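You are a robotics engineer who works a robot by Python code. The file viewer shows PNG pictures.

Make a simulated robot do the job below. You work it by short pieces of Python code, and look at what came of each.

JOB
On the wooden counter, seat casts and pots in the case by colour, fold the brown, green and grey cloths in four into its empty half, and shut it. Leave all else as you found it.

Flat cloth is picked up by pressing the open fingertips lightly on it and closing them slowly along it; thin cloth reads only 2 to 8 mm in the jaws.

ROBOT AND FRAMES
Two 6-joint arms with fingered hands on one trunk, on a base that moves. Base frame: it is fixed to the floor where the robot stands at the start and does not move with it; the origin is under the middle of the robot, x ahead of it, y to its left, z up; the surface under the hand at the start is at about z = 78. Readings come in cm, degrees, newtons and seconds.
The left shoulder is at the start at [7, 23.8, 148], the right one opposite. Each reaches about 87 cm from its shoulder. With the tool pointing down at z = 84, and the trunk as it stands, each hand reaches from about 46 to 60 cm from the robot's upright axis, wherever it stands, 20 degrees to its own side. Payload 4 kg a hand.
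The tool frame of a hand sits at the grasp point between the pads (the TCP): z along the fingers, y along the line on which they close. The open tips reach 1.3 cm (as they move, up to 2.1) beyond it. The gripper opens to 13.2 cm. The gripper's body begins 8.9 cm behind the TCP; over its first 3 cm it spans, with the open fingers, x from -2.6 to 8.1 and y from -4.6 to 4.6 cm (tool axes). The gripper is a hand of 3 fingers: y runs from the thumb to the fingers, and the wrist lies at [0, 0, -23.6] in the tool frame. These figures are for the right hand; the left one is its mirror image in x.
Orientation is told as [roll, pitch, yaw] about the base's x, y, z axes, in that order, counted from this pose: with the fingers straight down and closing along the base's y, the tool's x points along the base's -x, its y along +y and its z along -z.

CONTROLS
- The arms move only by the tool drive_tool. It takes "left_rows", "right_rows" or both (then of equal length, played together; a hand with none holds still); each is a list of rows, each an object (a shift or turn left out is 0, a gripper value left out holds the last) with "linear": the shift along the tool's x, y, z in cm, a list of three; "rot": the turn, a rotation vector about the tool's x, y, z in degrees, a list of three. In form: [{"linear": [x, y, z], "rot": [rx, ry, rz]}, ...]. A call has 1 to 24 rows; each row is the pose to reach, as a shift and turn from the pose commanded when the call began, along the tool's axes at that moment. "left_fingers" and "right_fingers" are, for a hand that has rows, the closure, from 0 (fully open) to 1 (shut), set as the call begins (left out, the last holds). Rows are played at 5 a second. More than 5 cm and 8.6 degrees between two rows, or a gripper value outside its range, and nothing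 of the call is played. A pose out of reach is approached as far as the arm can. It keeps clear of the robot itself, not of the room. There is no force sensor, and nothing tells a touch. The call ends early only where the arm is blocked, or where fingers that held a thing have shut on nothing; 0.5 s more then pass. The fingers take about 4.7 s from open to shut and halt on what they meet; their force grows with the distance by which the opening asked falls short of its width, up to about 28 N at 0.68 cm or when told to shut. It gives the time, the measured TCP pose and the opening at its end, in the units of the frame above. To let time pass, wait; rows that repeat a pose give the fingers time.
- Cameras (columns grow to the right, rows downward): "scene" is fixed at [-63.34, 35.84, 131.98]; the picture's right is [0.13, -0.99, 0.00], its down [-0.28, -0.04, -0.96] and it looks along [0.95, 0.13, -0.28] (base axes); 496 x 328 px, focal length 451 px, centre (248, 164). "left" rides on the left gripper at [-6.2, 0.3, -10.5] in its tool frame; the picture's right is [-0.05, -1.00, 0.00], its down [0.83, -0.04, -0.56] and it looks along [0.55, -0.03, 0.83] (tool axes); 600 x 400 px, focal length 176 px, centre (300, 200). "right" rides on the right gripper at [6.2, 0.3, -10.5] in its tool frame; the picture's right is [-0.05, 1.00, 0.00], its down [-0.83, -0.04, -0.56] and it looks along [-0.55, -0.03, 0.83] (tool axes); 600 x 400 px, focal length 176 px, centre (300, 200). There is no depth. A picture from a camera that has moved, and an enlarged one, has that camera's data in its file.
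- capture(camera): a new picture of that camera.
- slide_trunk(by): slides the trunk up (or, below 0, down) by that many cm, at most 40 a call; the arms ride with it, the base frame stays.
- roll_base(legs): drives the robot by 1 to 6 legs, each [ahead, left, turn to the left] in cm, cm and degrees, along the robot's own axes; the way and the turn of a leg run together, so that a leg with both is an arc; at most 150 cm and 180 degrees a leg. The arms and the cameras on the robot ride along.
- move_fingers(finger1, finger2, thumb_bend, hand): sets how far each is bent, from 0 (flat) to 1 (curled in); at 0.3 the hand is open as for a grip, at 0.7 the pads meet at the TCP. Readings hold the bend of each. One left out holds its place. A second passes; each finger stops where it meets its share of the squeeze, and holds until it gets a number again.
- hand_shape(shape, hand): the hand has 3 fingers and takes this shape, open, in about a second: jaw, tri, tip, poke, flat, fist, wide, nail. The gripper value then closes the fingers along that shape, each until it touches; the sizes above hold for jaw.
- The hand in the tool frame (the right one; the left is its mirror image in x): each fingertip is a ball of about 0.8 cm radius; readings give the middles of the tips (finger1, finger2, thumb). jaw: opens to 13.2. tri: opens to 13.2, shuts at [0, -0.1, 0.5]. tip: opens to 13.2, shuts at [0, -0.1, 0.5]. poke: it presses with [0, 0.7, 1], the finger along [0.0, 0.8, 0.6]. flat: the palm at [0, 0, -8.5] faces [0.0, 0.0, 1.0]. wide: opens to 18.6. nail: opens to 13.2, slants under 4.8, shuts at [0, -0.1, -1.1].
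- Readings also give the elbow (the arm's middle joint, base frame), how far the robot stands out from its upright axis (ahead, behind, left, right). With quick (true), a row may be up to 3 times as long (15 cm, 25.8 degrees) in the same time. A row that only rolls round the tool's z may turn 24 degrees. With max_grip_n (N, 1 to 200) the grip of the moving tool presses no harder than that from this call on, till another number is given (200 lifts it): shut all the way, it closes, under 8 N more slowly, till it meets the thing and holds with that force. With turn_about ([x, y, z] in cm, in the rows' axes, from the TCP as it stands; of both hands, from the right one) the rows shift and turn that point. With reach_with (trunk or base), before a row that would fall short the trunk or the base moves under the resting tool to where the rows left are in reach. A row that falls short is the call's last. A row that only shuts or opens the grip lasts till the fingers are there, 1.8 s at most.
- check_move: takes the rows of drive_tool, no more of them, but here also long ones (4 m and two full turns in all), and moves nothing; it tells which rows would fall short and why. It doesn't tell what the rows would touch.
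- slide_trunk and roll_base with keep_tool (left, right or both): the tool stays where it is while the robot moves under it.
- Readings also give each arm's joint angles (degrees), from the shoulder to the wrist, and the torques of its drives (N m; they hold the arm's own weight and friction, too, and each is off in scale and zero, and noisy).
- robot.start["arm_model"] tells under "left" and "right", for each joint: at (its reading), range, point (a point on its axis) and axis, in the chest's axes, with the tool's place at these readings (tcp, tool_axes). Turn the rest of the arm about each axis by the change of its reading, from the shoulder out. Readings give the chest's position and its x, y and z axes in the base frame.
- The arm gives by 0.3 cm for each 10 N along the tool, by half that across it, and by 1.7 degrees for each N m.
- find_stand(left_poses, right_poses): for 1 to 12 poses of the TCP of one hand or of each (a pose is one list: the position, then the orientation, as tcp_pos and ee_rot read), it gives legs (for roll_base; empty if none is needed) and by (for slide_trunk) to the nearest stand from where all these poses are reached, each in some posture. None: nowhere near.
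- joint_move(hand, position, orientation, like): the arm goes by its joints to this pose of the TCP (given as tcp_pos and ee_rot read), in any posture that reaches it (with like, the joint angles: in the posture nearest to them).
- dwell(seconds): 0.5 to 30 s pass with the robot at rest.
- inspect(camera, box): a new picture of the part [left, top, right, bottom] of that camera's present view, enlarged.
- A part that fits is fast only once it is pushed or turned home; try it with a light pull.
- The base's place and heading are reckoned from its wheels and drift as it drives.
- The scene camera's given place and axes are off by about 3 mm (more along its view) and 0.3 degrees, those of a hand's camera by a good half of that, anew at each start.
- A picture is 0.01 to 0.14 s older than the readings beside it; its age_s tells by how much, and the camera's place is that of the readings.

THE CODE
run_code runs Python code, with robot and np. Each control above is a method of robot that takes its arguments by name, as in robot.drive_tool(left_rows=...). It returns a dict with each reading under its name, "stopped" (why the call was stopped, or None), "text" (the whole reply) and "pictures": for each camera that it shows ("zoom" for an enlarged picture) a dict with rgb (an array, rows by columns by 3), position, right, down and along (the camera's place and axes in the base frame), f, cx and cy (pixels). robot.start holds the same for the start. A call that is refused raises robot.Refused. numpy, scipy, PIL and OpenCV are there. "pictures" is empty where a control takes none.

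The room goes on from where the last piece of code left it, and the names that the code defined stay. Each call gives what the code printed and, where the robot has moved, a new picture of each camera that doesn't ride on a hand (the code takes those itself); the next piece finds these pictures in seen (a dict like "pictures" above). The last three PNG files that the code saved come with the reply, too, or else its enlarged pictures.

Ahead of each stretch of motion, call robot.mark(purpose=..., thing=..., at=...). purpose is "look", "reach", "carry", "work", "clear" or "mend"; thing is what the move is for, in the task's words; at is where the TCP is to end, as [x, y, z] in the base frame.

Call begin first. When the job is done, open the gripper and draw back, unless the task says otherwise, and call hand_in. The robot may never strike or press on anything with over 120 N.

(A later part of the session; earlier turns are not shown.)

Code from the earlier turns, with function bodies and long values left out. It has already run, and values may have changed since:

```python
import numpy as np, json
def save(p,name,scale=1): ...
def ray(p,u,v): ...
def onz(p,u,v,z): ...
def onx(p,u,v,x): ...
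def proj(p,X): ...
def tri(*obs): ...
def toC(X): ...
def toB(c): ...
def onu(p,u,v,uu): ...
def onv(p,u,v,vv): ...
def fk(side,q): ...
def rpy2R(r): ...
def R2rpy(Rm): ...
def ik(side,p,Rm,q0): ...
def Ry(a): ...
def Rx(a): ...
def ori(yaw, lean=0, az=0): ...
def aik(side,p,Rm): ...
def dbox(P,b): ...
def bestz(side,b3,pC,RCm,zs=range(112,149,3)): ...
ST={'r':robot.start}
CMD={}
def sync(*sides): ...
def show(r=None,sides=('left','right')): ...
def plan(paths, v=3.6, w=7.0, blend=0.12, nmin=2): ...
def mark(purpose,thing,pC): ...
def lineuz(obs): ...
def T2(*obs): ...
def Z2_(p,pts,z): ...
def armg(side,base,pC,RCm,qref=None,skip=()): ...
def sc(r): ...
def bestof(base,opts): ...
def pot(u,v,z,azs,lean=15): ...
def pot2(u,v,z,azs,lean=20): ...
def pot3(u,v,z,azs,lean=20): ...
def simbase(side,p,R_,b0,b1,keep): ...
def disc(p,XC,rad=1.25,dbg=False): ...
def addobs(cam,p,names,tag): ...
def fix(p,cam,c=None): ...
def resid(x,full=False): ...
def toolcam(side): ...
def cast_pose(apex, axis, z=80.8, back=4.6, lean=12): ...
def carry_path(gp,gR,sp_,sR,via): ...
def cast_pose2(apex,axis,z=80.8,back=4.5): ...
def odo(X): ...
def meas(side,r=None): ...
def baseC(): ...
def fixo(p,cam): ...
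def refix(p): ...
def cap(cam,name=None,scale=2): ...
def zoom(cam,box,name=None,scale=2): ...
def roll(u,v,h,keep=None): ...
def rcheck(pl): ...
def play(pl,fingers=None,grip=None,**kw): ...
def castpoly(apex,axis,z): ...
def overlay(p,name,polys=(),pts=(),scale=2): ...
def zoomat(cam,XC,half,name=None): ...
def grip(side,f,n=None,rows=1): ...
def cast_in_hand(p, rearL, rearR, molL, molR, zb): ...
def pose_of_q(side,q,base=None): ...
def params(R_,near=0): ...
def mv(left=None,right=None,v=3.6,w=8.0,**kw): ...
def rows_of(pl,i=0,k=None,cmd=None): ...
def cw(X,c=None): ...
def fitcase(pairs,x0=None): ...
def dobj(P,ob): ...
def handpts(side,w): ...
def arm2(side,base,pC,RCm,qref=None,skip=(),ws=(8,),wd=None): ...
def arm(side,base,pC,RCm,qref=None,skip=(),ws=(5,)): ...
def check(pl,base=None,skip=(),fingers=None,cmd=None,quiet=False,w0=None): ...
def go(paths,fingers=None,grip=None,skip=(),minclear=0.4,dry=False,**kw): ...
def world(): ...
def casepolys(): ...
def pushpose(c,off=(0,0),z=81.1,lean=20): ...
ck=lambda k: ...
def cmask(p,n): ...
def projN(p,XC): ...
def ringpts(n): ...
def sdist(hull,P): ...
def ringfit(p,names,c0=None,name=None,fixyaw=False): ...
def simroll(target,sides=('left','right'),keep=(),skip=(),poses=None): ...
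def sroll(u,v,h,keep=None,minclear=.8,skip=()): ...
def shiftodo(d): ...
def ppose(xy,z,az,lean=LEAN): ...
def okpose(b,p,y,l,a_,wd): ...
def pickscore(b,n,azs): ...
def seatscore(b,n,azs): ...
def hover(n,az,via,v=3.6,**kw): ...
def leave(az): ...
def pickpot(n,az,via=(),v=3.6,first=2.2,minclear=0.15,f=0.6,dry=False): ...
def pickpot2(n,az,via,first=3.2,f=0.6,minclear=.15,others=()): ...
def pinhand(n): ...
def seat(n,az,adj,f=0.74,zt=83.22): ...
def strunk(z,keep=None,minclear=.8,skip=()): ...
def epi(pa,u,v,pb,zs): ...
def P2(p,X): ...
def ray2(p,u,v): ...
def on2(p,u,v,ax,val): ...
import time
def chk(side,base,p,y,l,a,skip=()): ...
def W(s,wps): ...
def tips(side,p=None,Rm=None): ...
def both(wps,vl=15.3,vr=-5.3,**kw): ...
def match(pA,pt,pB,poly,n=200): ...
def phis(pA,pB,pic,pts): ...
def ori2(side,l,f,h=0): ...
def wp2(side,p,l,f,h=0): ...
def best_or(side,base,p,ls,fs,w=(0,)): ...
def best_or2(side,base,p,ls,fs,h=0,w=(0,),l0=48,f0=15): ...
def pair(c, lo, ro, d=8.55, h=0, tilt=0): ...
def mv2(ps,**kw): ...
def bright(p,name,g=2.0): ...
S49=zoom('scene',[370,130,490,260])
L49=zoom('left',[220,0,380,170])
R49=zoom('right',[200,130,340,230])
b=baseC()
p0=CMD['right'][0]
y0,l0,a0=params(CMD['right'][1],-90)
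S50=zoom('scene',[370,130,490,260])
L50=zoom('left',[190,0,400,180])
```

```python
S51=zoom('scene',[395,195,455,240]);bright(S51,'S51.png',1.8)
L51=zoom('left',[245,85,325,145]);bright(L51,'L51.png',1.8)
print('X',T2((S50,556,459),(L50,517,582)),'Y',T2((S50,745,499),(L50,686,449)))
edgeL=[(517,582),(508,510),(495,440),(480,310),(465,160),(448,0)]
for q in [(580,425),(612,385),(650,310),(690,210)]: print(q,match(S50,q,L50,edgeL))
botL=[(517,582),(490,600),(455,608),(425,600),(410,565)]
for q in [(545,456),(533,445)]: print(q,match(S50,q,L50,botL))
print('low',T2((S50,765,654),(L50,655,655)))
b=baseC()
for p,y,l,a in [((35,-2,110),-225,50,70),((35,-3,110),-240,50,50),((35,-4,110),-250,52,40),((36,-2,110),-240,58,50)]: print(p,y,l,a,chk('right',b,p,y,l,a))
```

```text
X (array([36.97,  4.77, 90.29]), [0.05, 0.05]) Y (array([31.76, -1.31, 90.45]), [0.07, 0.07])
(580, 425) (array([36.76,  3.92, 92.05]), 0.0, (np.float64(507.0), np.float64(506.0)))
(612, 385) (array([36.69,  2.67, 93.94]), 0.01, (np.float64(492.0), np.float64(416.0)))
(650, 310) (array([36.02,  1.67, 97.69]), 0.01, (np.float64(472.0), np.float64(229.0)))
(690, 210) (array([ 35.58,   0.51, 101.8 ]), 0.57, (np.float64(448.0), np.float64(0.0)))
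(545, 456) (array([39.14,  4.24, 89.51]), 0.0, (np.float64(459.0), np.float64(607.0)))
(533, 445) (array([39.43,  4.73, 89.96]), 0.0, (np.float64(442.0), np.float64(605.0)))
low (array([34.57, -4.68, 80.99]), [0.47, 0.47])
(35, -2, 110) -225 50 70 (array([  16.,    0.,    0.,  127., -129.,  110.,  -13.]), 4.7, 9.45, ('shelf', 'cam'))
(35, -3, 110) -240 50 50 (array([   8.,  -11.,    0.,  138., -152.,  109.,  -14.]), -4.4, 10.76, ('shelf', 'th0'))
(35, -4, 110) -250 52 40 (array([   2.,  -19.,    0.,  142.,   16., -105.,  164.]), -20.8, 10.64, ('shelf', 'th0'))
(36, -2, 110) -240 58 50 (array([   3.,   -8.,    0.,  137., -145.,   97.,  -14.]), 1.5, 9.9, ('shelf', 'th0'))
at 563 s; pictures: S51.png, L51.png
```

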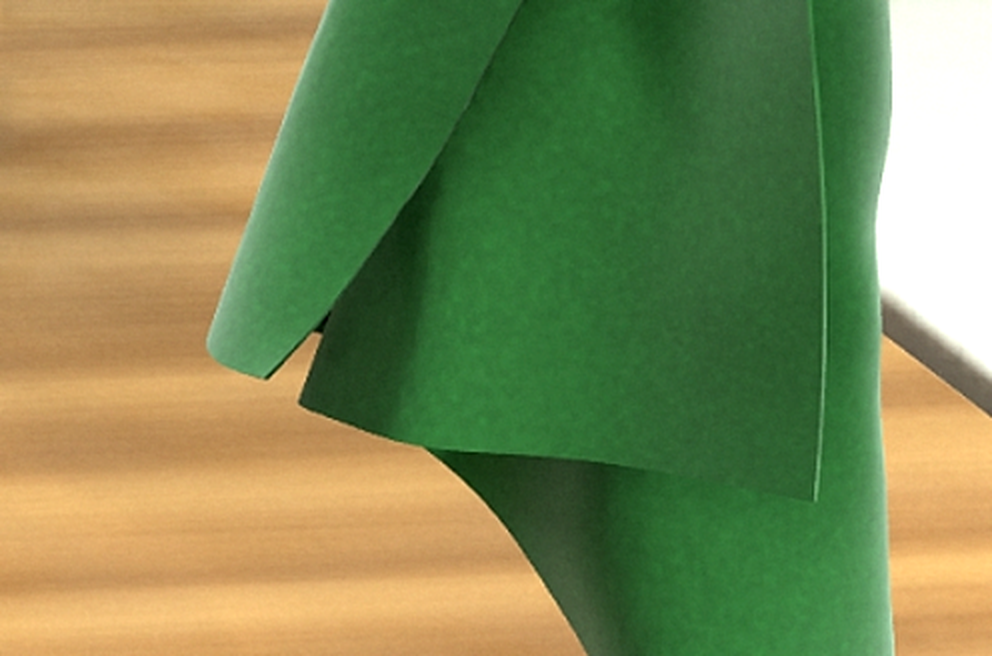

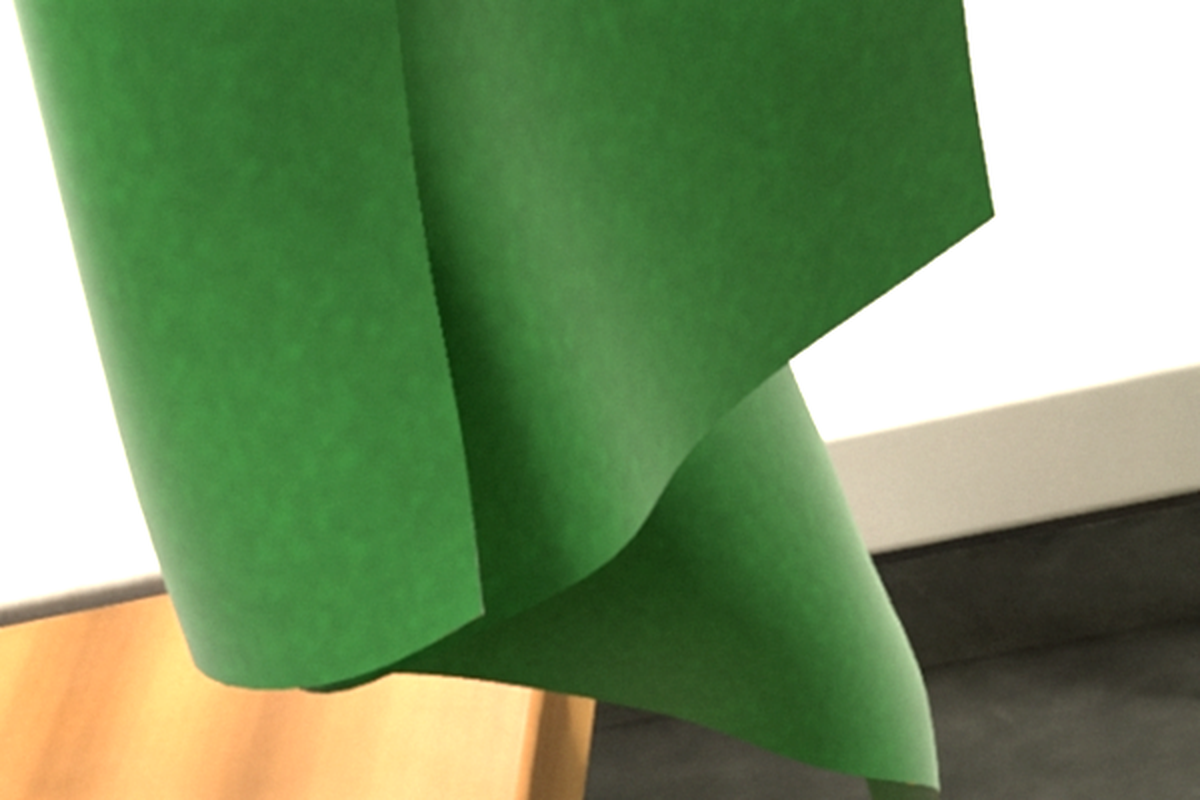

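```python
r=mv(right=[((35,-2,109),-226,47,72)],w=8.4,dry=True)
if r is not None or True:
    r=mv(right=[((35,-2,109),-226,47,72)],w=8.4)
time.sleep(3)
S52=zoom('scene',[370,130,490,260]);bright(S52,'S52.png',1.8)
L52=zoom('left',[190,0,400,180]);bright(L52,'L52.png',1.6)
```

```text
right 5 rows; [] margin (1.1, 5, array([  17.,   -2.,    0.,  125.,   48., -114.,  167.])) dq 6 end [  17.   -2.    0.  125.   48. -114.  167.]
right 5 rows; [] margin (1.1, 5, array([  17.,   -2.,    0.,  125.,   48., -114.,  167.])) dq 6 end [  17.   -2.    0.  125.   48. -114.  167.]
t 565.4 stopped None base [-11.1   5.   -0.  132. ]
  right [ 35.05  -1.98 108.84] z [ 0.23  0.7  -0.68] y [-0.63 -0.43 -0.65] w 0.0 q [16.3, -1.1, 0.0, 125.4, 48.2, -113.4, 167.4] err [ 0.05  0.02 -0.16]
at 566 s; pictures: scene, S52.png, L52.png
```

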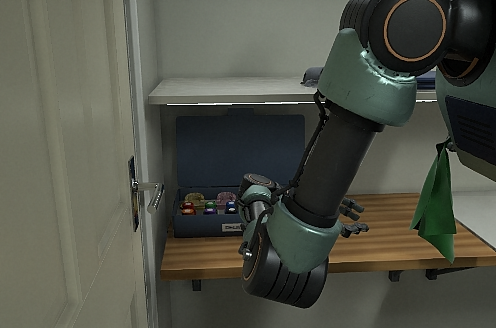

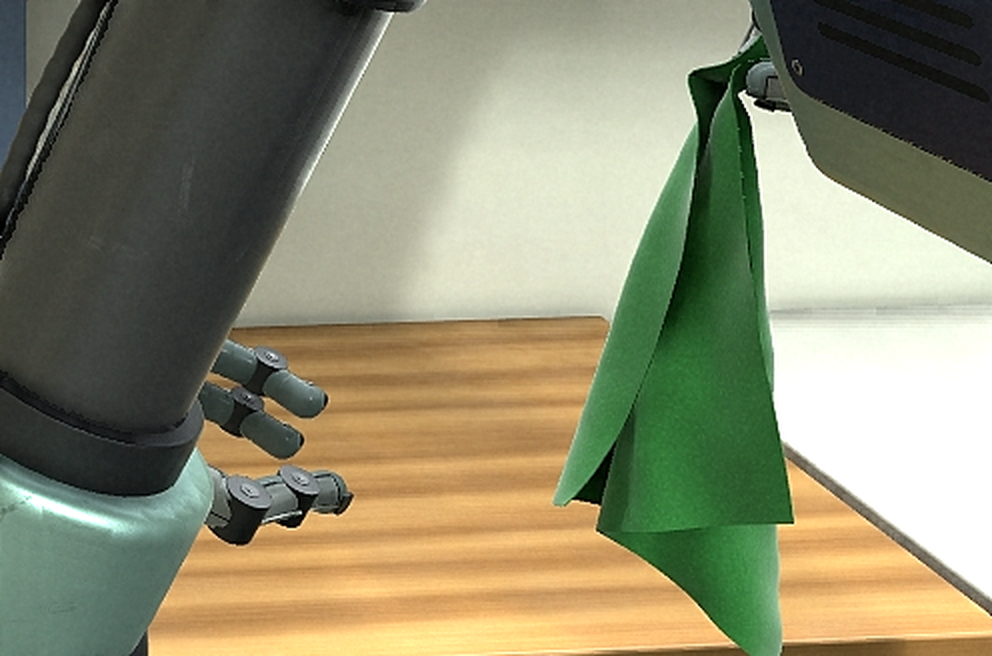

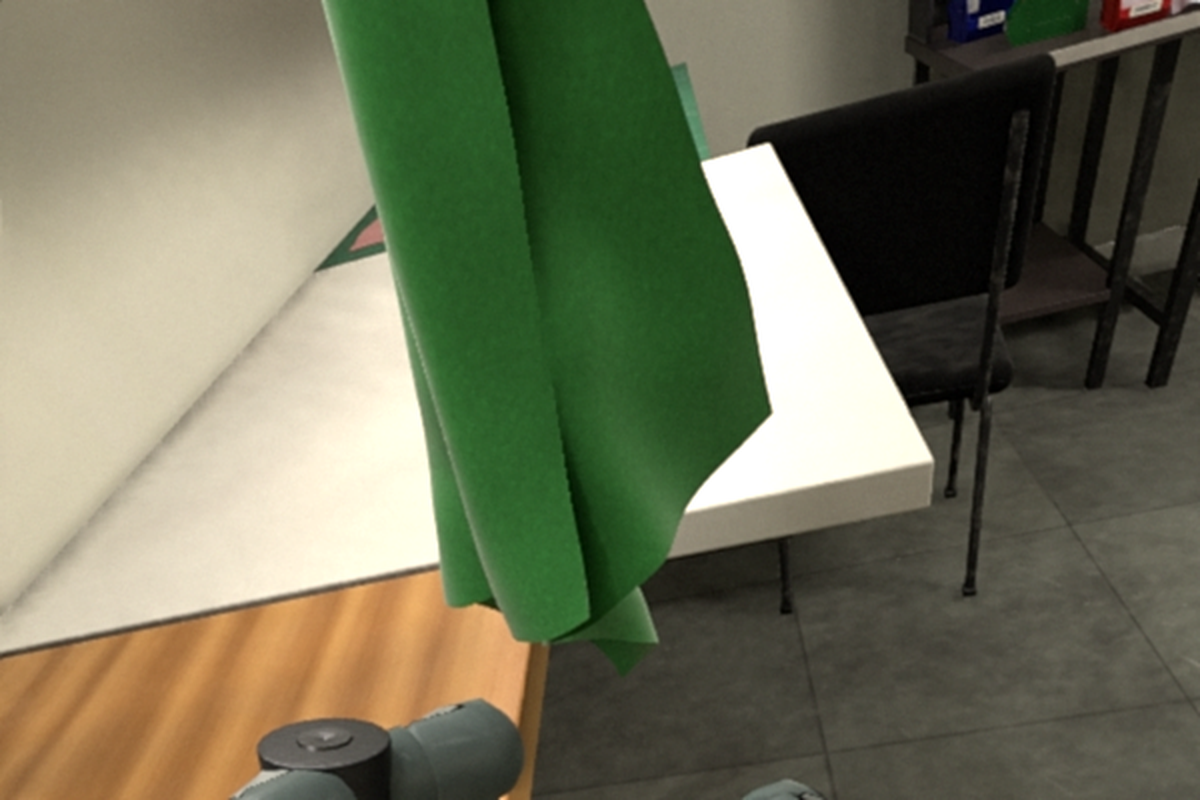

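```python
S53=zoom('scene',[403,205,448,235]);bright(S53,'S53.png',2.2)
L53=zoom('left',[255,95,330,155]);bright(L53,'L53.png',2.0)
R53=cap('right');bright(R53,'R53.png',1.4)
```

```text
at 566 s; pictures: S53.png, L53.png, R53.png
```

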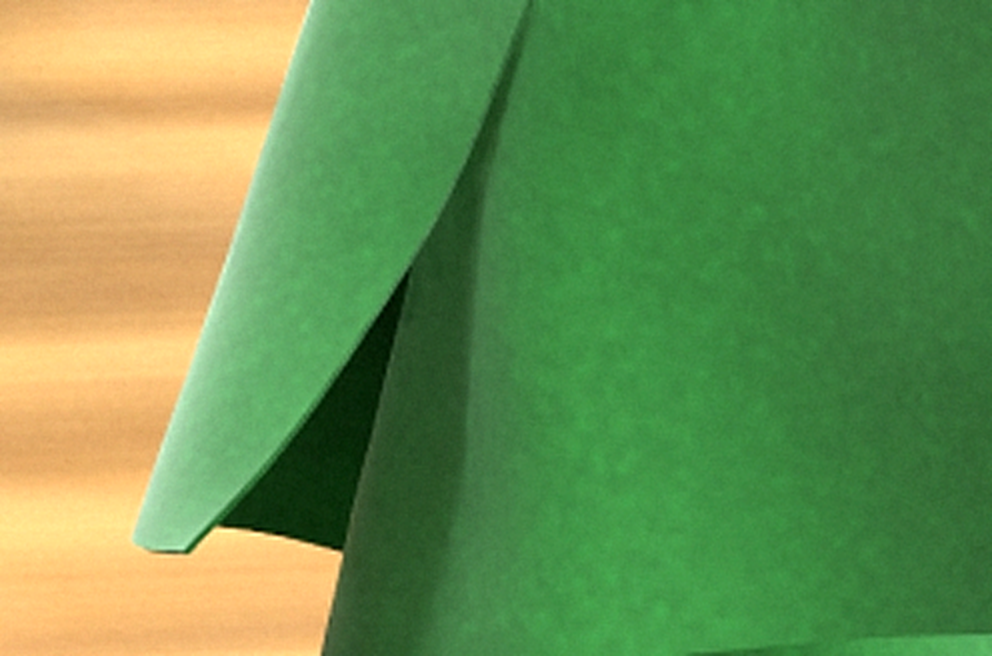

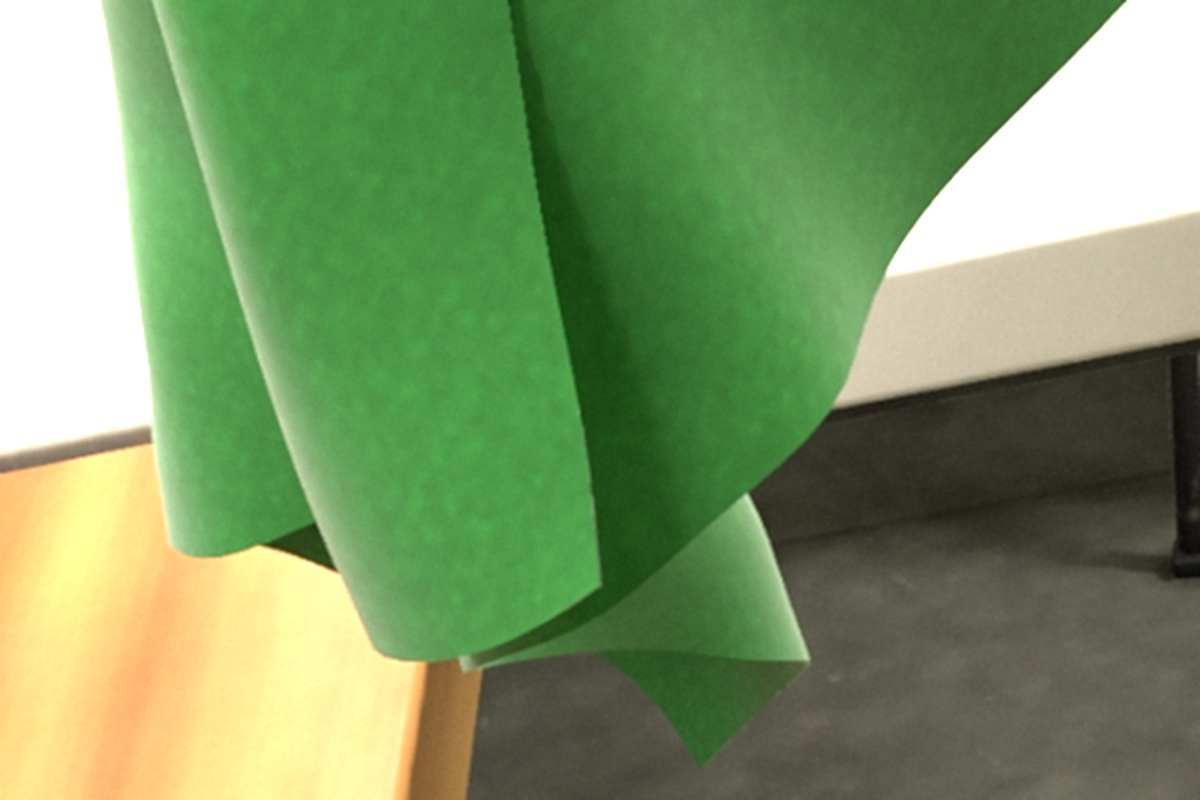

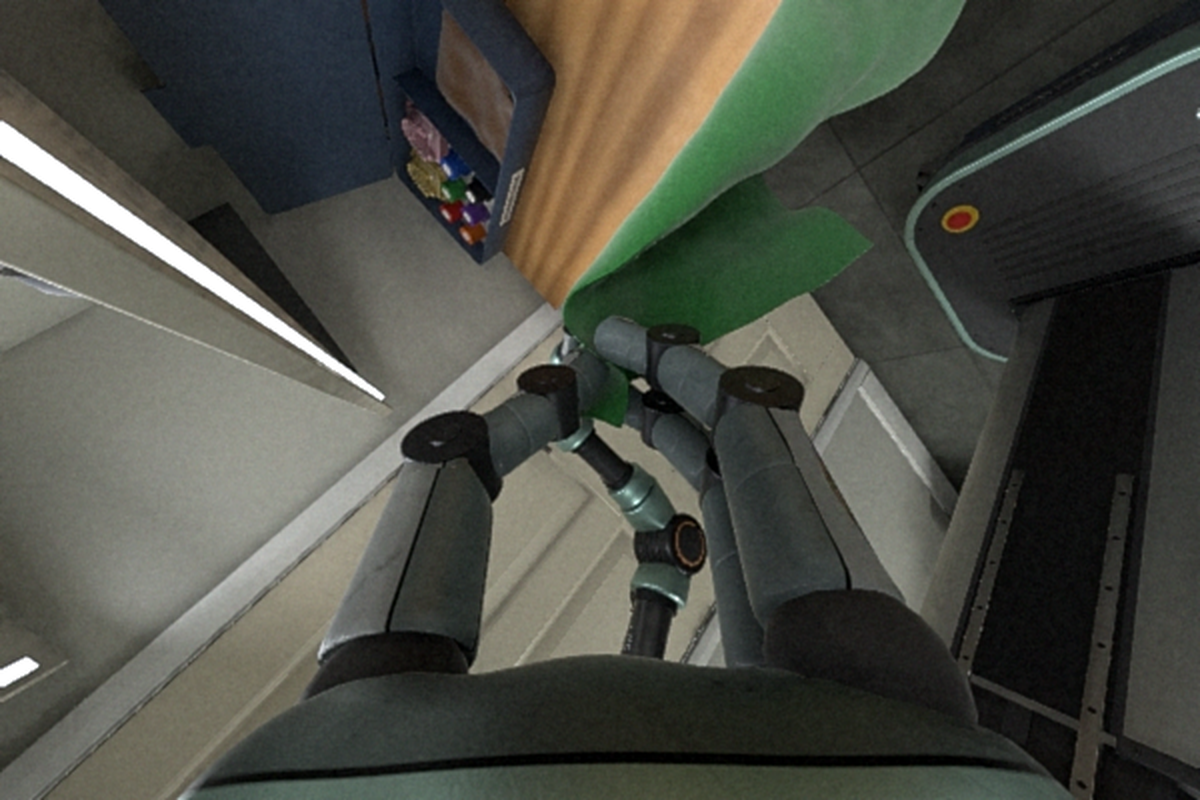

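```python
print('X',T2((S53,186,552),(L53,601,583)))
edgeL=[(601,583),(592,480),(570,350),(540,200),(512,0)]
for q in [(270,465),(340,365),(410,265),(470,150)]: print(q,match(S53,q,L53,edgeL))
botS=[(186,552),(160,551),(134,543),(170,532),(218,526),(280,535),(343,550)]
for q in [(540,622),(480,652),(420,661),(380,652)]: print(q,match(L53,q,S53,botS[:3]),match(L53,q,S53,botS[2:]))
print('Y lobe',T2((S52,597,530),(L53,463,668)),'Y',T2((S52,793,522),(L52,772,411)))
print('lobe2',match(L53,(190,556),S53,botS[3:]))
print([match(L53,q,S52,[(597,530),(640,530),(700,526),(793,522)]) for q in [(600,612),(750,490),(845,385),(890,270)]])
```

```text
X (array([35.11,  5.03, 88.89]), [0.02, 0.02])
(270, 465) (array([35.03,  4.27, 89.87]), 0.01, (np.float64(587.0), np.float64(450.0)))
(340, 365) (array([35.03,  3.64, 90.96]), 0.01, (np.float64(563.0), np.float64(313.0)))
(410, 265) (array([35.04,  3.01, 92.04]), 0.0, (np.float64(536.0), np.float64(170.0)))
(470, 150) (array([34.95,  2.58, 93.33]), 0.0, (np.float64(513.0), np.float64(6.0)))
(540, 622) (array([35.77,  5.25, 88.71]), 0.0, (np.float64(135.0), np.float64(543.0))) (array([35.76,  5.26, 88.71]), 0.0, (np.float64(134.0), np.float64(543.0)))
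(480, 652) (array([36.59,  4.81, 88.25]), 0.04, (np.float64(141.0), np.float64(545.0))) (array([36.56,  4.89, 88.3 ]), 0.04, (np.float64(134.0), np.float64(543.0)))
(420, 661) (array([37.42,  4.15, 87.81]), 0.0, (np.float64(162.0), np.float64(551.0))) (array([37.33,  4.44, 87.98]), 0.0, (np.float64(140.0), np.float64(541.0)))
(380, 652) (array([37.99,  3.59, 87.58]), 0.06, (np.float64(186.0), np.float64(552.0))) (array([37.91,  3.84, 87.8 ]), 0.0, (np.float64(170.0), np.float64(532.0)))
Y lobe (array([37.53,  2.19, 86.43]), [0.04, 0.04]) Y (array([28.87, -1.87, 90.75]), [0.02, 0.02])
lobe2 (array([40.84,  0.3 , 86.69]), 0.58, (np.float64(340.0), np.float64(549.0)))
[(array([35.56,  3.19, 87.42]), 0.02, (np.float64(597.0), np.float64(530.0))), (array([33.7 ,  2.86, 88.32]), 0.0, (np.float64(625.0), np.float64(530.0))), (array([32.57,  2.13, 88.87]), 0.0, (np.float64(654.0), np.float64(529.0))), (array([31.99,  0.55, 89.22]), 0.0, (np.float64(696.0), np.float64(526.0)))]
at 566 s; pictures: none, as the robot has not moved
```

```python
b=baseC()
for dv in (0,1,2):
    print(dv,'R',chk('right',b,(35.5,-2+dv,108.9),-226,47,72))
    for az in (-44,-48,-52):
        Rl=ori(az-33,90,az);pt=np.array([36.9,3.9+dv,89.55])-0.45*Rl[:,2]
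        print('   ',az,chk('left',b,pt,az-33,90,az),Rl[:,1].round(2))
```

```text
0 R (array([  17.,   -2.,    0.,  124.,   47., -114.,  167.]), 1.5, 8.83, ('shelf', 'cam'))
    -44 (array([-16., -13.,   0.,  89.,  93., -46., -56.]), -8.5, 10.96, ('counter', 'th0')) [0.58 0.6  0.54]
    -48 (array([-14., -11.,   0.,  88.,  93., -50., -54.]), -4.2, 11.04, ('counter', 'th0')) [0.62 0.56 0.54]
    -52 (array([-12.,  -9.,   0.,  87.,  92., -53., -52.]), -0.3, 11.11, ('counter', 'th0')) [0.66 0.52 0.54]
1 R (array([  17.,   -5.,    0.,  124.,   44., -115.,  165.]), 0.2, 8.83, ('shelf', 'cam'))
    -44 (array([-16., -11.,   0.,  90.,  94., -46., -55.]), -5.4, 10.96, ('counter', 'th0')) [0.58 0.6  0.54]
    -48 (array([-14.,  -9.,   0.,  89.,  94., -50., -53.]), -1.1, 11.04, ('counter', 'th0')) [0.62 0.56 0.54]
    -52 (array([-12.,  -7.,   0.,  87.,  94., -53., -51.]), 2.8, 11.11, ('counter', 'th0')) [0.66 0.52 0.54]
2 R (array([  17.,   -8.,    0.,  124.,   40., -116.,  164.]), -0.9, 8.83, ('shelf', 'cam'))
    -44 (array([-16., -10.,   0.,  90.,  96., -46., -55.]), -2.2, 10.96, ('counter', 'th0')) [0.58 0.6  0.54]
    -48 (array([-14.,  -8.,   0.,  89.,  95., -50., -53.]), 2.1, 11.04, ('counter', 'th0')) [0.62 0.56 0.54]
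    -52 (array([-12.,  -6.,   0.,  87.,  95., -53., -51.]), 5.9, 11.11, ('counter', 'th0')) [0.66 0.52 0.54]
at 566 s; pictures: none, as the robot has not moved
```

```python
Rl=ori(-85,90,-52);pt=np.array([36.9,5.2,89.55])-0.45*Rl[:,2]
mark('reach','green cloth',pt)
r=mv(left=[(pt-8*Rl[:,2]+[0,1,1],-87,84,-60),(pt-4.5*Rl[:,2],-85,90,-52)],right=[((35.3,-1.2,108.9),-226,48,72),((35.5,-0.7,108.9),-226,49,72)],fingers={'left':1-1.9/13.2},v=2.5)
time.sleep(3)
S54=zoom('scene',[385,200,445,240]);bright(S54,'S54.png',2.2)
L54=zoom('left',[230,100,380,230]);bright(L54,'L54.png',1.8)
```

```text
left 7 rows; [] margin (14.6, 7, array([-16.,  -1.,   0.,  92., 100., -53., -52.])) dq 10 end [-16.  -1.   0.  92. 100. -53. -52.]
right 7 rows; [] margin (1.1, 1, array([  17.,   -2.,    0.,  125.,   47., -114.,  167.])) dq 2 end [  16.   -4.    0.  124.   46. -112.  165.]
t 567.9 stopped None base [-11.1   5.   -0.  132. ]
  left [33.87  9.14 89.57] z [ 0.62 -0.79 -0.  ] y [0.66 0.52 0.55] w 1.82 q [-16.7, -1.7, 0.0, 92.2, 99.4, -53.3, -51.3] err [0.02 0.04 0.02]
  right [ 35.59  -0.69 108.8 ] z [ 0.23  0.72 -0.66] y [-0.63 -0.41 -0.66] w 0.0 q [16.2, -4.0, 0.0, 124.0, 46.3, -112.5, 165.7] err [ 0.09  0.01 -0.1 ]
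at 569 s; pictures: scene, S54.png, L54.png
```

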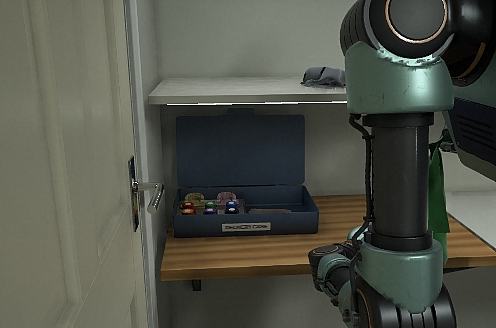

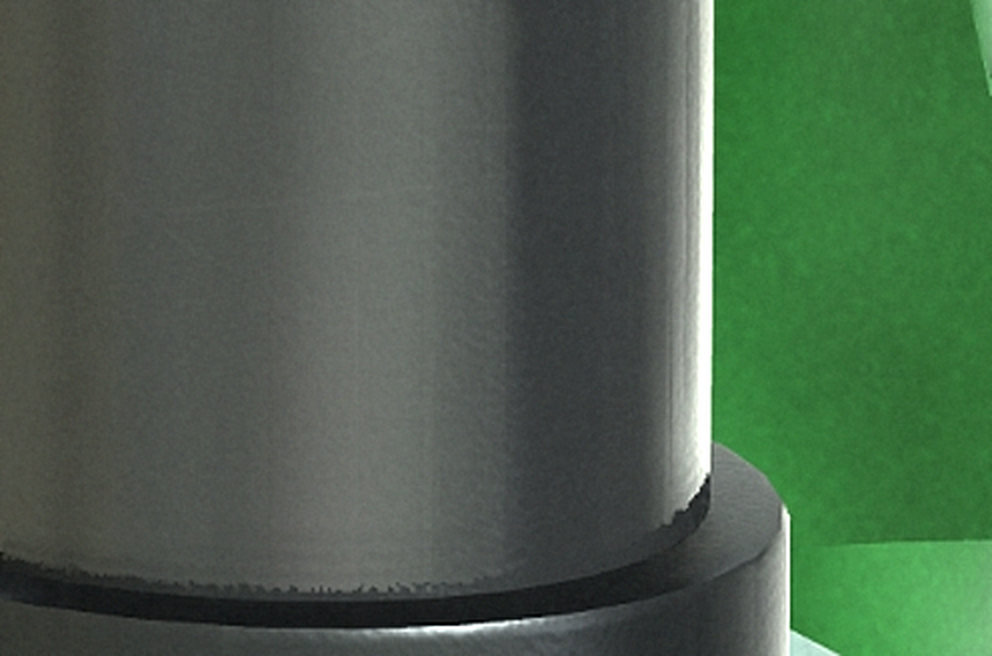

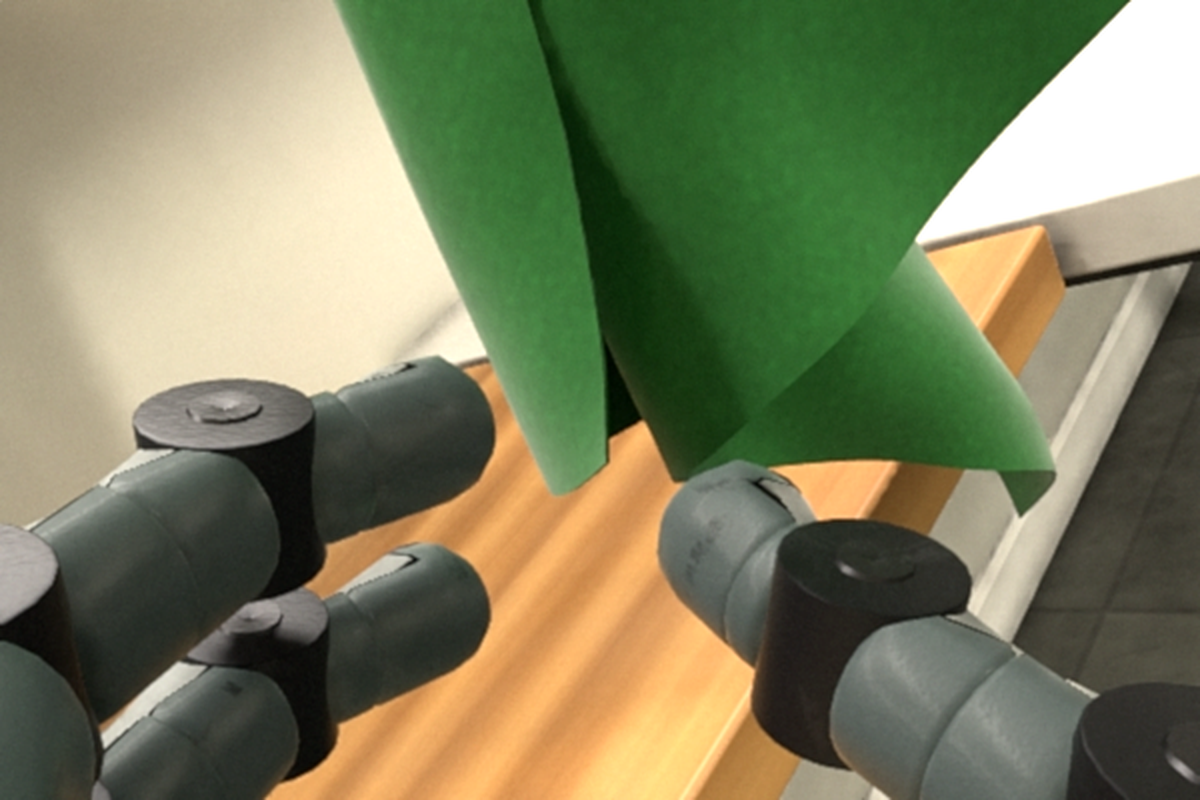

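```python
Xp=np.array([35.65,6.35,88.8]);print(P2(L54,Xp))
o,d=ray2(L54,608,463);Xc=o+d*((Xp-o)@d);print(Xc,Xc-Xp)
pt2=pt+(Xc-Xp)
r=mv(left=[(pt2,-85,90,-52)],v=1.5)
time.sleep(1.5)
L55=zoom('left',[230,100,380,230]);bright(L55,'L55.png',1.8)
R55=cap('right');bright(R55,'R55.png',1.4)
```

```text
[622. 461.]
[35.79  6.47 88.87] [0.14 0.12 0.07]
left 5 rows; [] margin (4.2, 5, array([-11.,  -7.,   0.,  87.,  94., -53., -51.])) dq 2 end [-11.  -7.   0.  87.  94. -53. -51.]
t 570.2 stopped None base [-11.1   4.9  -0.  132. ]
  left [36.71  5.7  89.59] z [ 0.62 -0.79 -0.  ] y [0.66 0.52 0.54] w 1.82 q [-11.7, -6.9, 0.0, 87.7, 93.7, -52.9, -50.7] err [-0.06  0.03 -0.03]
at 571 s; pictures: scene, L55.png, R55.png
```

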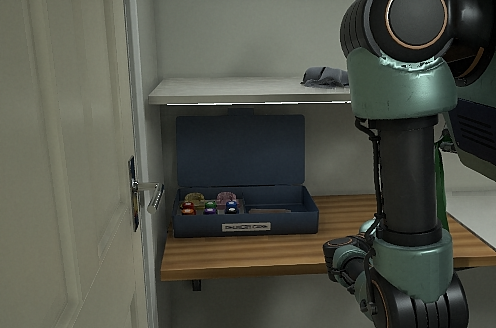

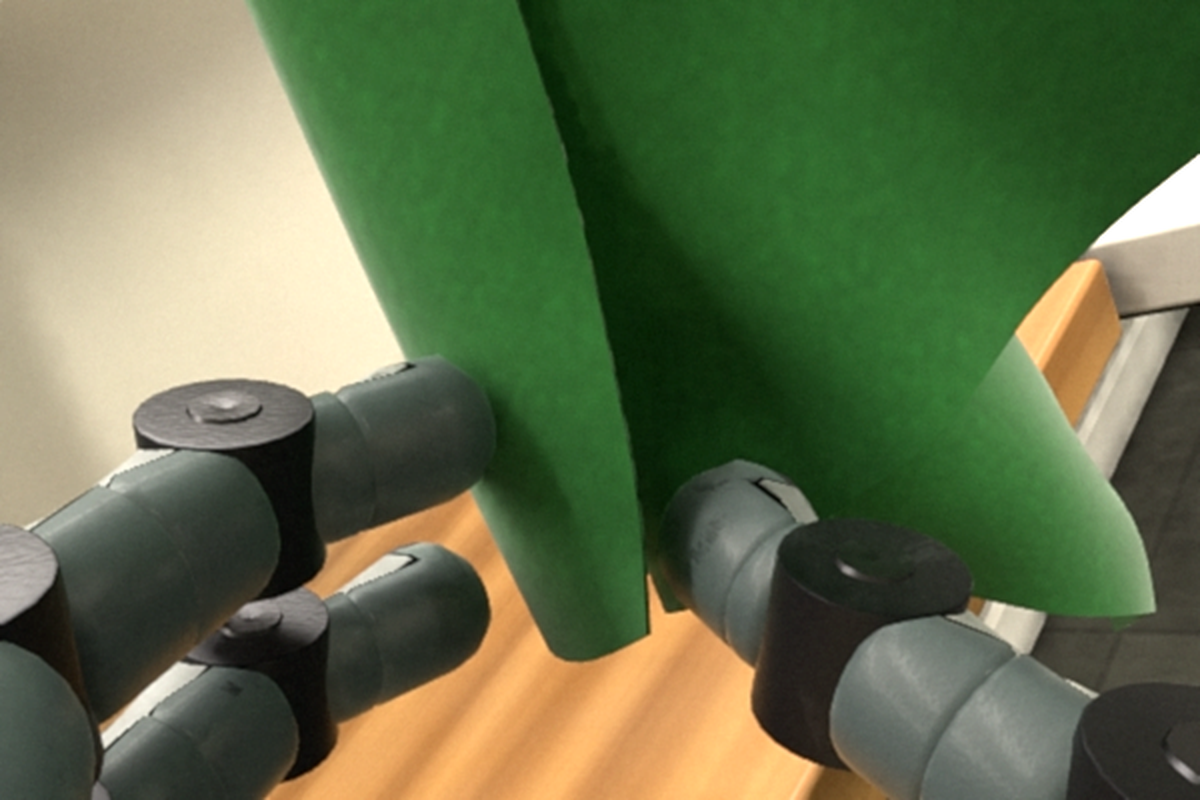

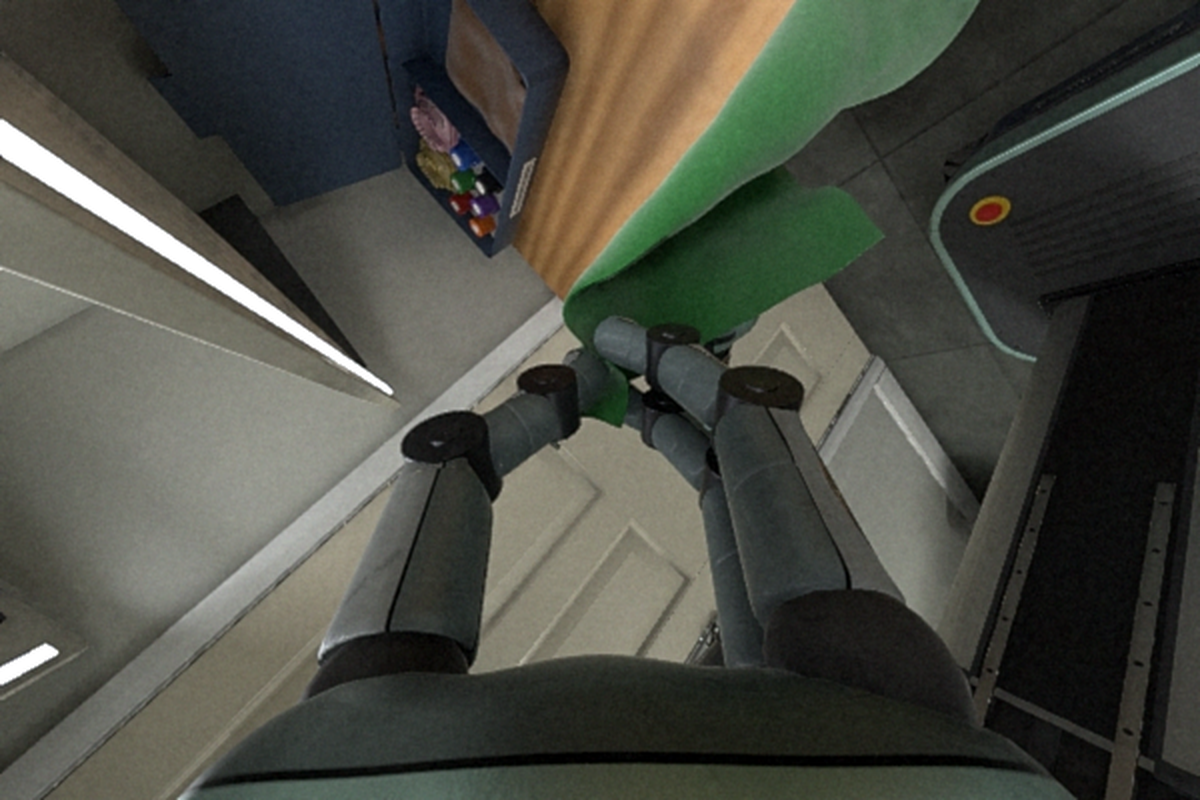

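```python
print(P2(L55,Xc))
X2,e=T2((L54,608,463),(L55,649,633));p,Rm=meas('left');print(X2,e,'tool',Rm.T@(X2-p),'pred tool',Rm.T@(Xc-p))
o,d=ray2(L55,649,633);X3=o+d*((Xc-o)@d);print(Rm.T@(X3-p))
print(ST['r']['left_fingertips'])
```

```text
[637. 647.]
[36.22  6.01 88.58] [0.08, 0.08] tool [ 0.74 -0.72 -0.54] pred tool [ 0.47 -0.6  -1.17]
[ 0.34 -0.72 -1.09]
[[-1.21, 1.75, 0.45], [1.17, 1.66, 0.51], [-0.02, -1.94, 0.45]]
at 571 s; pictures: none, as the robot has not moved
```

```python
mark('work','green cloth',pt2)
r=mv(left=[(pt2+0.4*Rl[:,2]-0.2*Rl[:,1],-85,90,-52)],v=1.0)
r=grip('left',1,25)
L56=zoom('left',[230,100,380,230]);bright(L56,'L56.png',1.8)
print(np.linalg.norm(tips('left').mean(0)-tips('right').mean(0)))
```

```text
left 2 rows; [] margin (3.1, 2, array([-11.,  -7.,   0.,  86.,  94., -53., -51.])) dq 2 end [-11.  -7.   0.  86.  94. -53. -51.]
t 572.0 stopped None base [-11.1   4.9  -0.  132. ]
  left [36.87  5.28 89.5 ] z [ 0.62 -0.79 -0.  ] y [0.66 0.52 0.54] w 1.82 q [-11.4, -7.5, 0.0, 87.1, 93.3, -52.9, -51.0] err [-0.01  0.02 -0.01]
t 573.9 left w 0.0 tips [[-1.19, 0.36, 0.65], [1.21, 0.28, 0.53], [0.05, -0.29, 0.44]] pos [36.87  5.29 89.5 ]
19.600071995332623
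at 575 s; pictures: scene, L56.png
```

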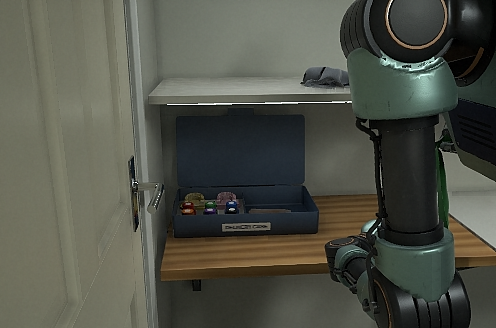

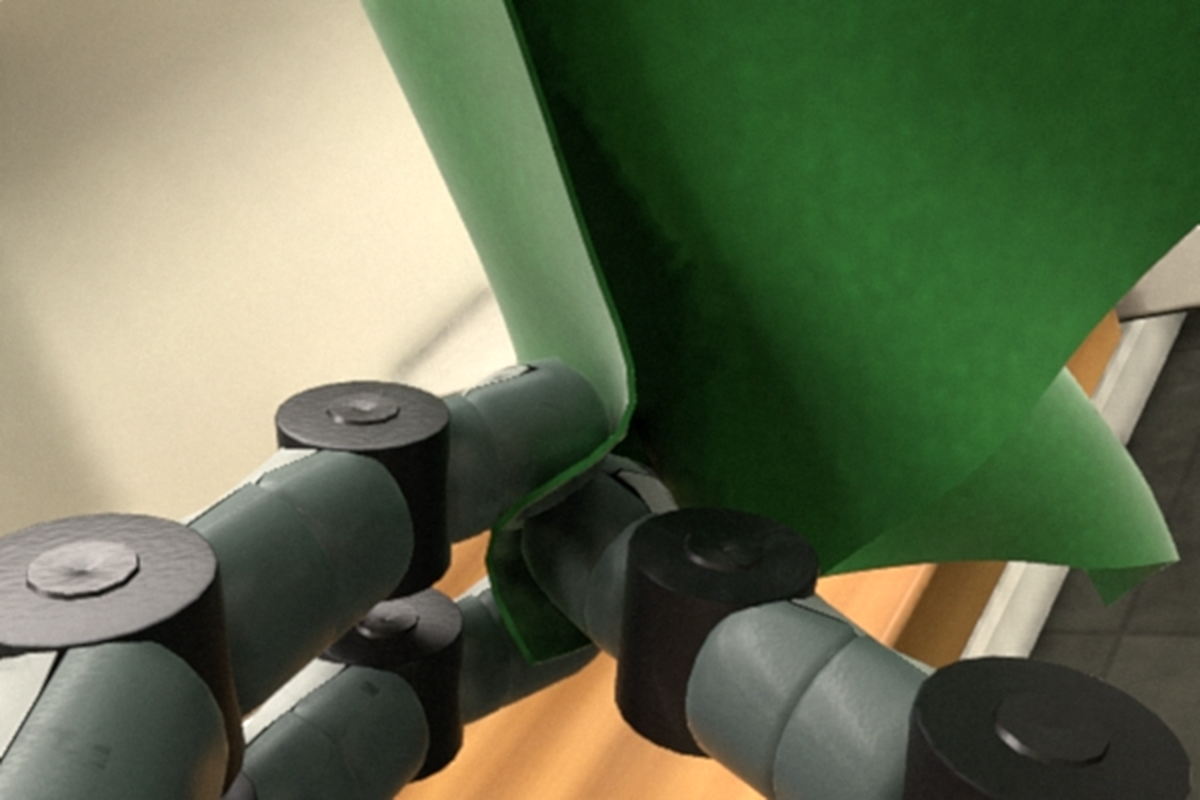

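```python
def lr(c,d,tilt):
    e=np.array([0,np.cos(np.radians(tilt)),np.sin(np.radians(tilt))]);return np.array(c)+d/2*e,np.array(c)-d/2*e
L_=[];R_=[]
for c,d,t,lo,ro in [((36.3,3.5,98.5),19.6,-48,(-86,76,-55),(-185,48,68)),((36.6,4.5,97.5),19.8,-22,(-88,56,-56),(-138,44,62)),((37,5,96.3),20.3,5,(-90,39,-55),(-90,39,55))]:
    pl,pr=lr(c,d,t);L_.append((pl,*lo));R_.append((pr,*ro))
mark('carry','green cloth',(37,15.1,88))
r=mv(left=L_,right=R_,w=8.4)
if r: r=strunk(122.7,minclear=1.5)
time.sleep(2)
S57=cap('scene','S57.png');L57=cap('left','L57.png');R57=cap('right','R57.png')
```

```text
left 18 rows; [] margin (3.9, 1, array([-11.,  -7.,   0.,  88.,  93., -53., -50.])) dq 6 end [  4.  -4.   0. 121.  28. -99.  10.]
right 18 rows; [] margin (2.9, 1, array([  16.,   -4.,    0.,  124.,   46., -112.,  163.])) dq 10 end [  2.  -5.   0. 119.  27. -96.   8.]
t 579.0 stopped None base [-11.1   5.   -0.  132. ]
  left [36.95 15.1  97.16] z [ 0.36 -0.52 -0.78] y [0.93 0.1  0.36] w 0.0 q [3.3, -4.4, 0.0, 121.1, 27.3, -99.1, 9.8] err [-0.05 -0.01 -0.02]
  right [37.06 -5.12 95.27] z [ 0.36  0.51 -0.78] y [ 0.93 -0.1   0.36] w 0.0 q [1.9, -4.5, 0.0, 118.9, 26.9, -96.1, 7.9] err [ 0.06 -0.01 -0.15]
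base move left [('counter', 9.02, 'f0', np.float64(1.0)), ('shelf', 13.76, 'palm', np.float64(0.0)), ('led', 14.12, 'palm', np.float64(0.0))] margin 9.8 end [37.   15.11 87.87]
base move right [('counter', 7.39, 'f0', np.float64(1.0)), ('shelf', 14.84, 'palm', np.float64(0.0)), ('table', 14.89, 'fore', np.float64(1.0))] margin 7.8 end [37.   -5.11 86.11]
t 581.1 stopped None base [-11.1   5.   -0.  122.7]
  left [37.   15.16 87.93] z [ 0.36 -0.52 -0.78] y [0.93 0.1  0.36] w 0.0 q [3.5, -4.2, 0.0, 121.1, 27.5, -99.2, 9.9] err [0. 0. 0.]
  right [37.09 -5.09 86.05] z [ 0.36  0.52 -0.78] y [ 0.93 -0.1   0.36] w 0.0 q [2.1, -4.6, 0.0, 118.9, 26.9, -96.2, 8.1] err [0. 0. 0.]
at 583 s; pictures: scene, S57.png, L57.png, R57.png
```

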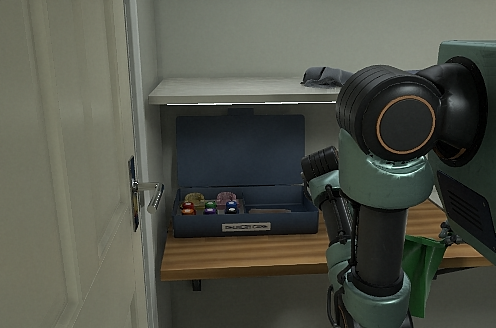

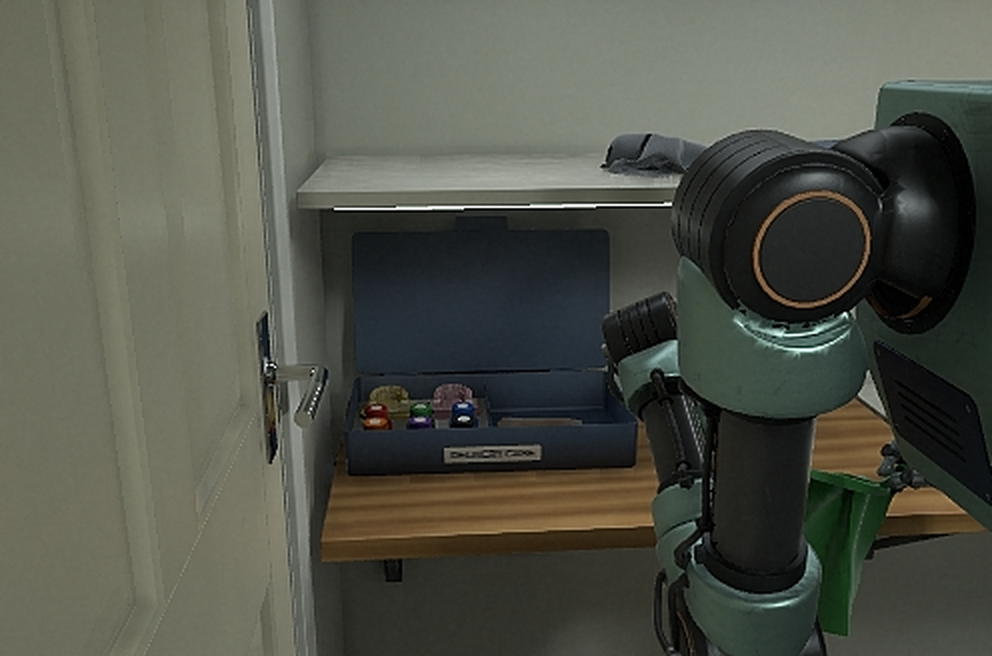

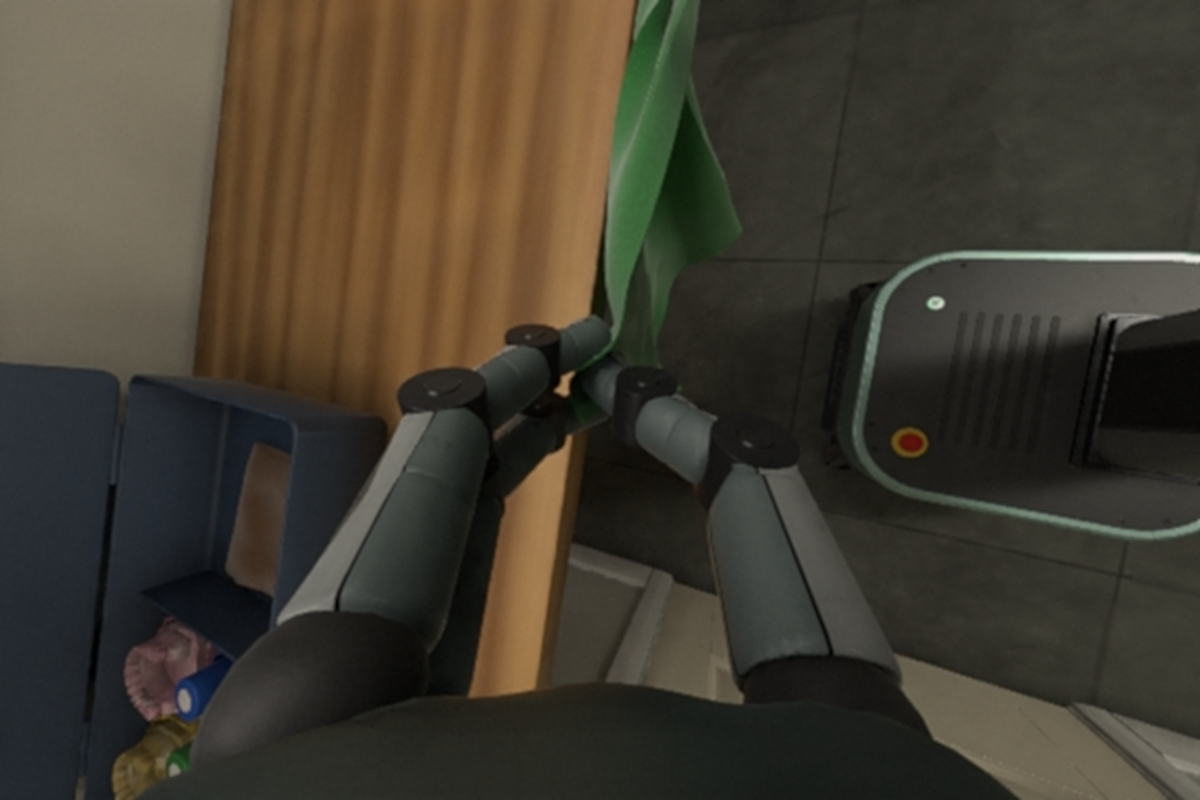

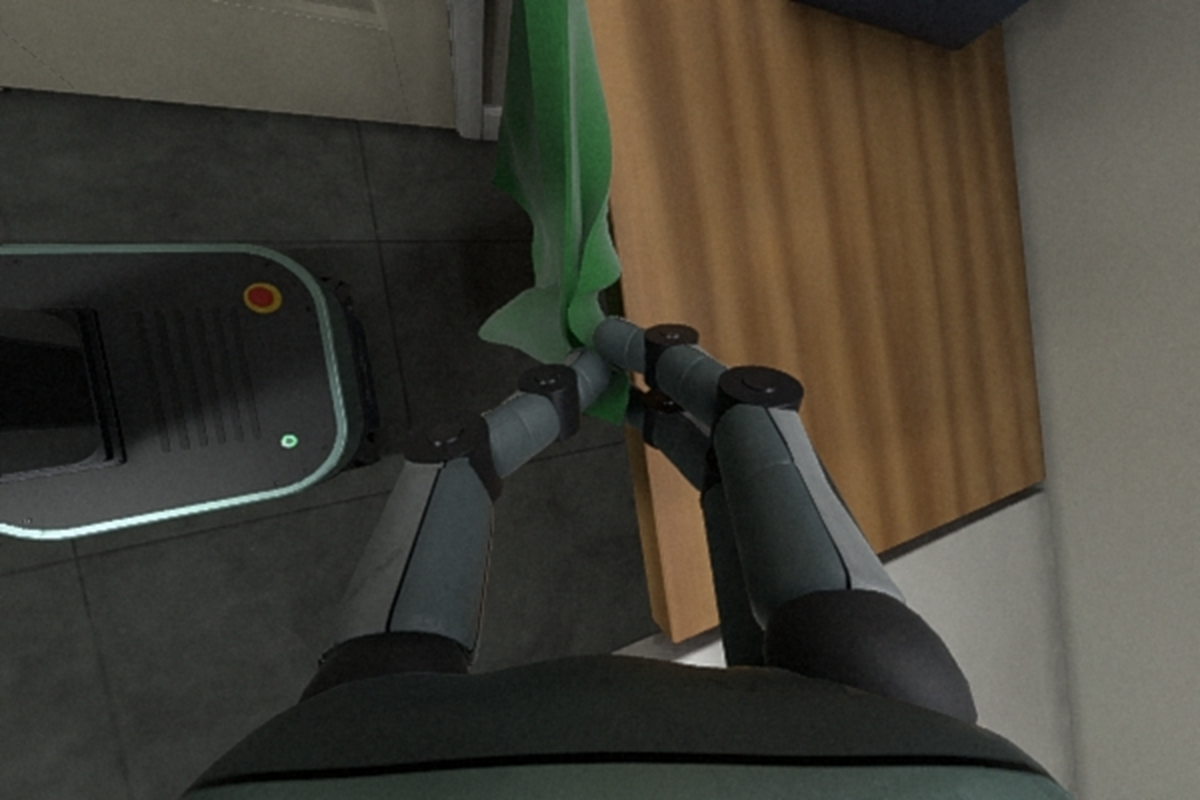

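```python
import inspect as _insp
S58=cap('scene','S58.png');L58=cap('left','L58.png');R58=cap('right','R58.png')
show()
print(tips('left'));print(tips('right'))
```

```text
t 581.1 stopped None base [-11.1   5.   -0.  122.7]
  left [37.   15.16 87.93] z [ 0.36 -0.52 -0.78] y [0.93 0.1  0.36] w 0.0 q [3.5, -4.2, 0.0, 121.1, 27.5, -99.2, 9.9] err [0. 0. 0.]
  right [37.09 -5.09 86.05] z [ 0.36  0.52 -0.78] y [ 0.93 -0.1   0.36] w 0.0 q [2.1, -4.6, 0.0, 118.9, 26.9, -96.2, 8.1] err [0. 0. 0.]
[[37.6  13.77 88.21]
 [37.46 15.96 86.95]
 [37.03 14.93 87.51]]
[[37.72 -3.87 86.41]
 [37.88 -5.87 85.15]
 [36.82 -4.84 85.47]]
at 583 s; pictures: S58.png, L58.png, R58.png
```

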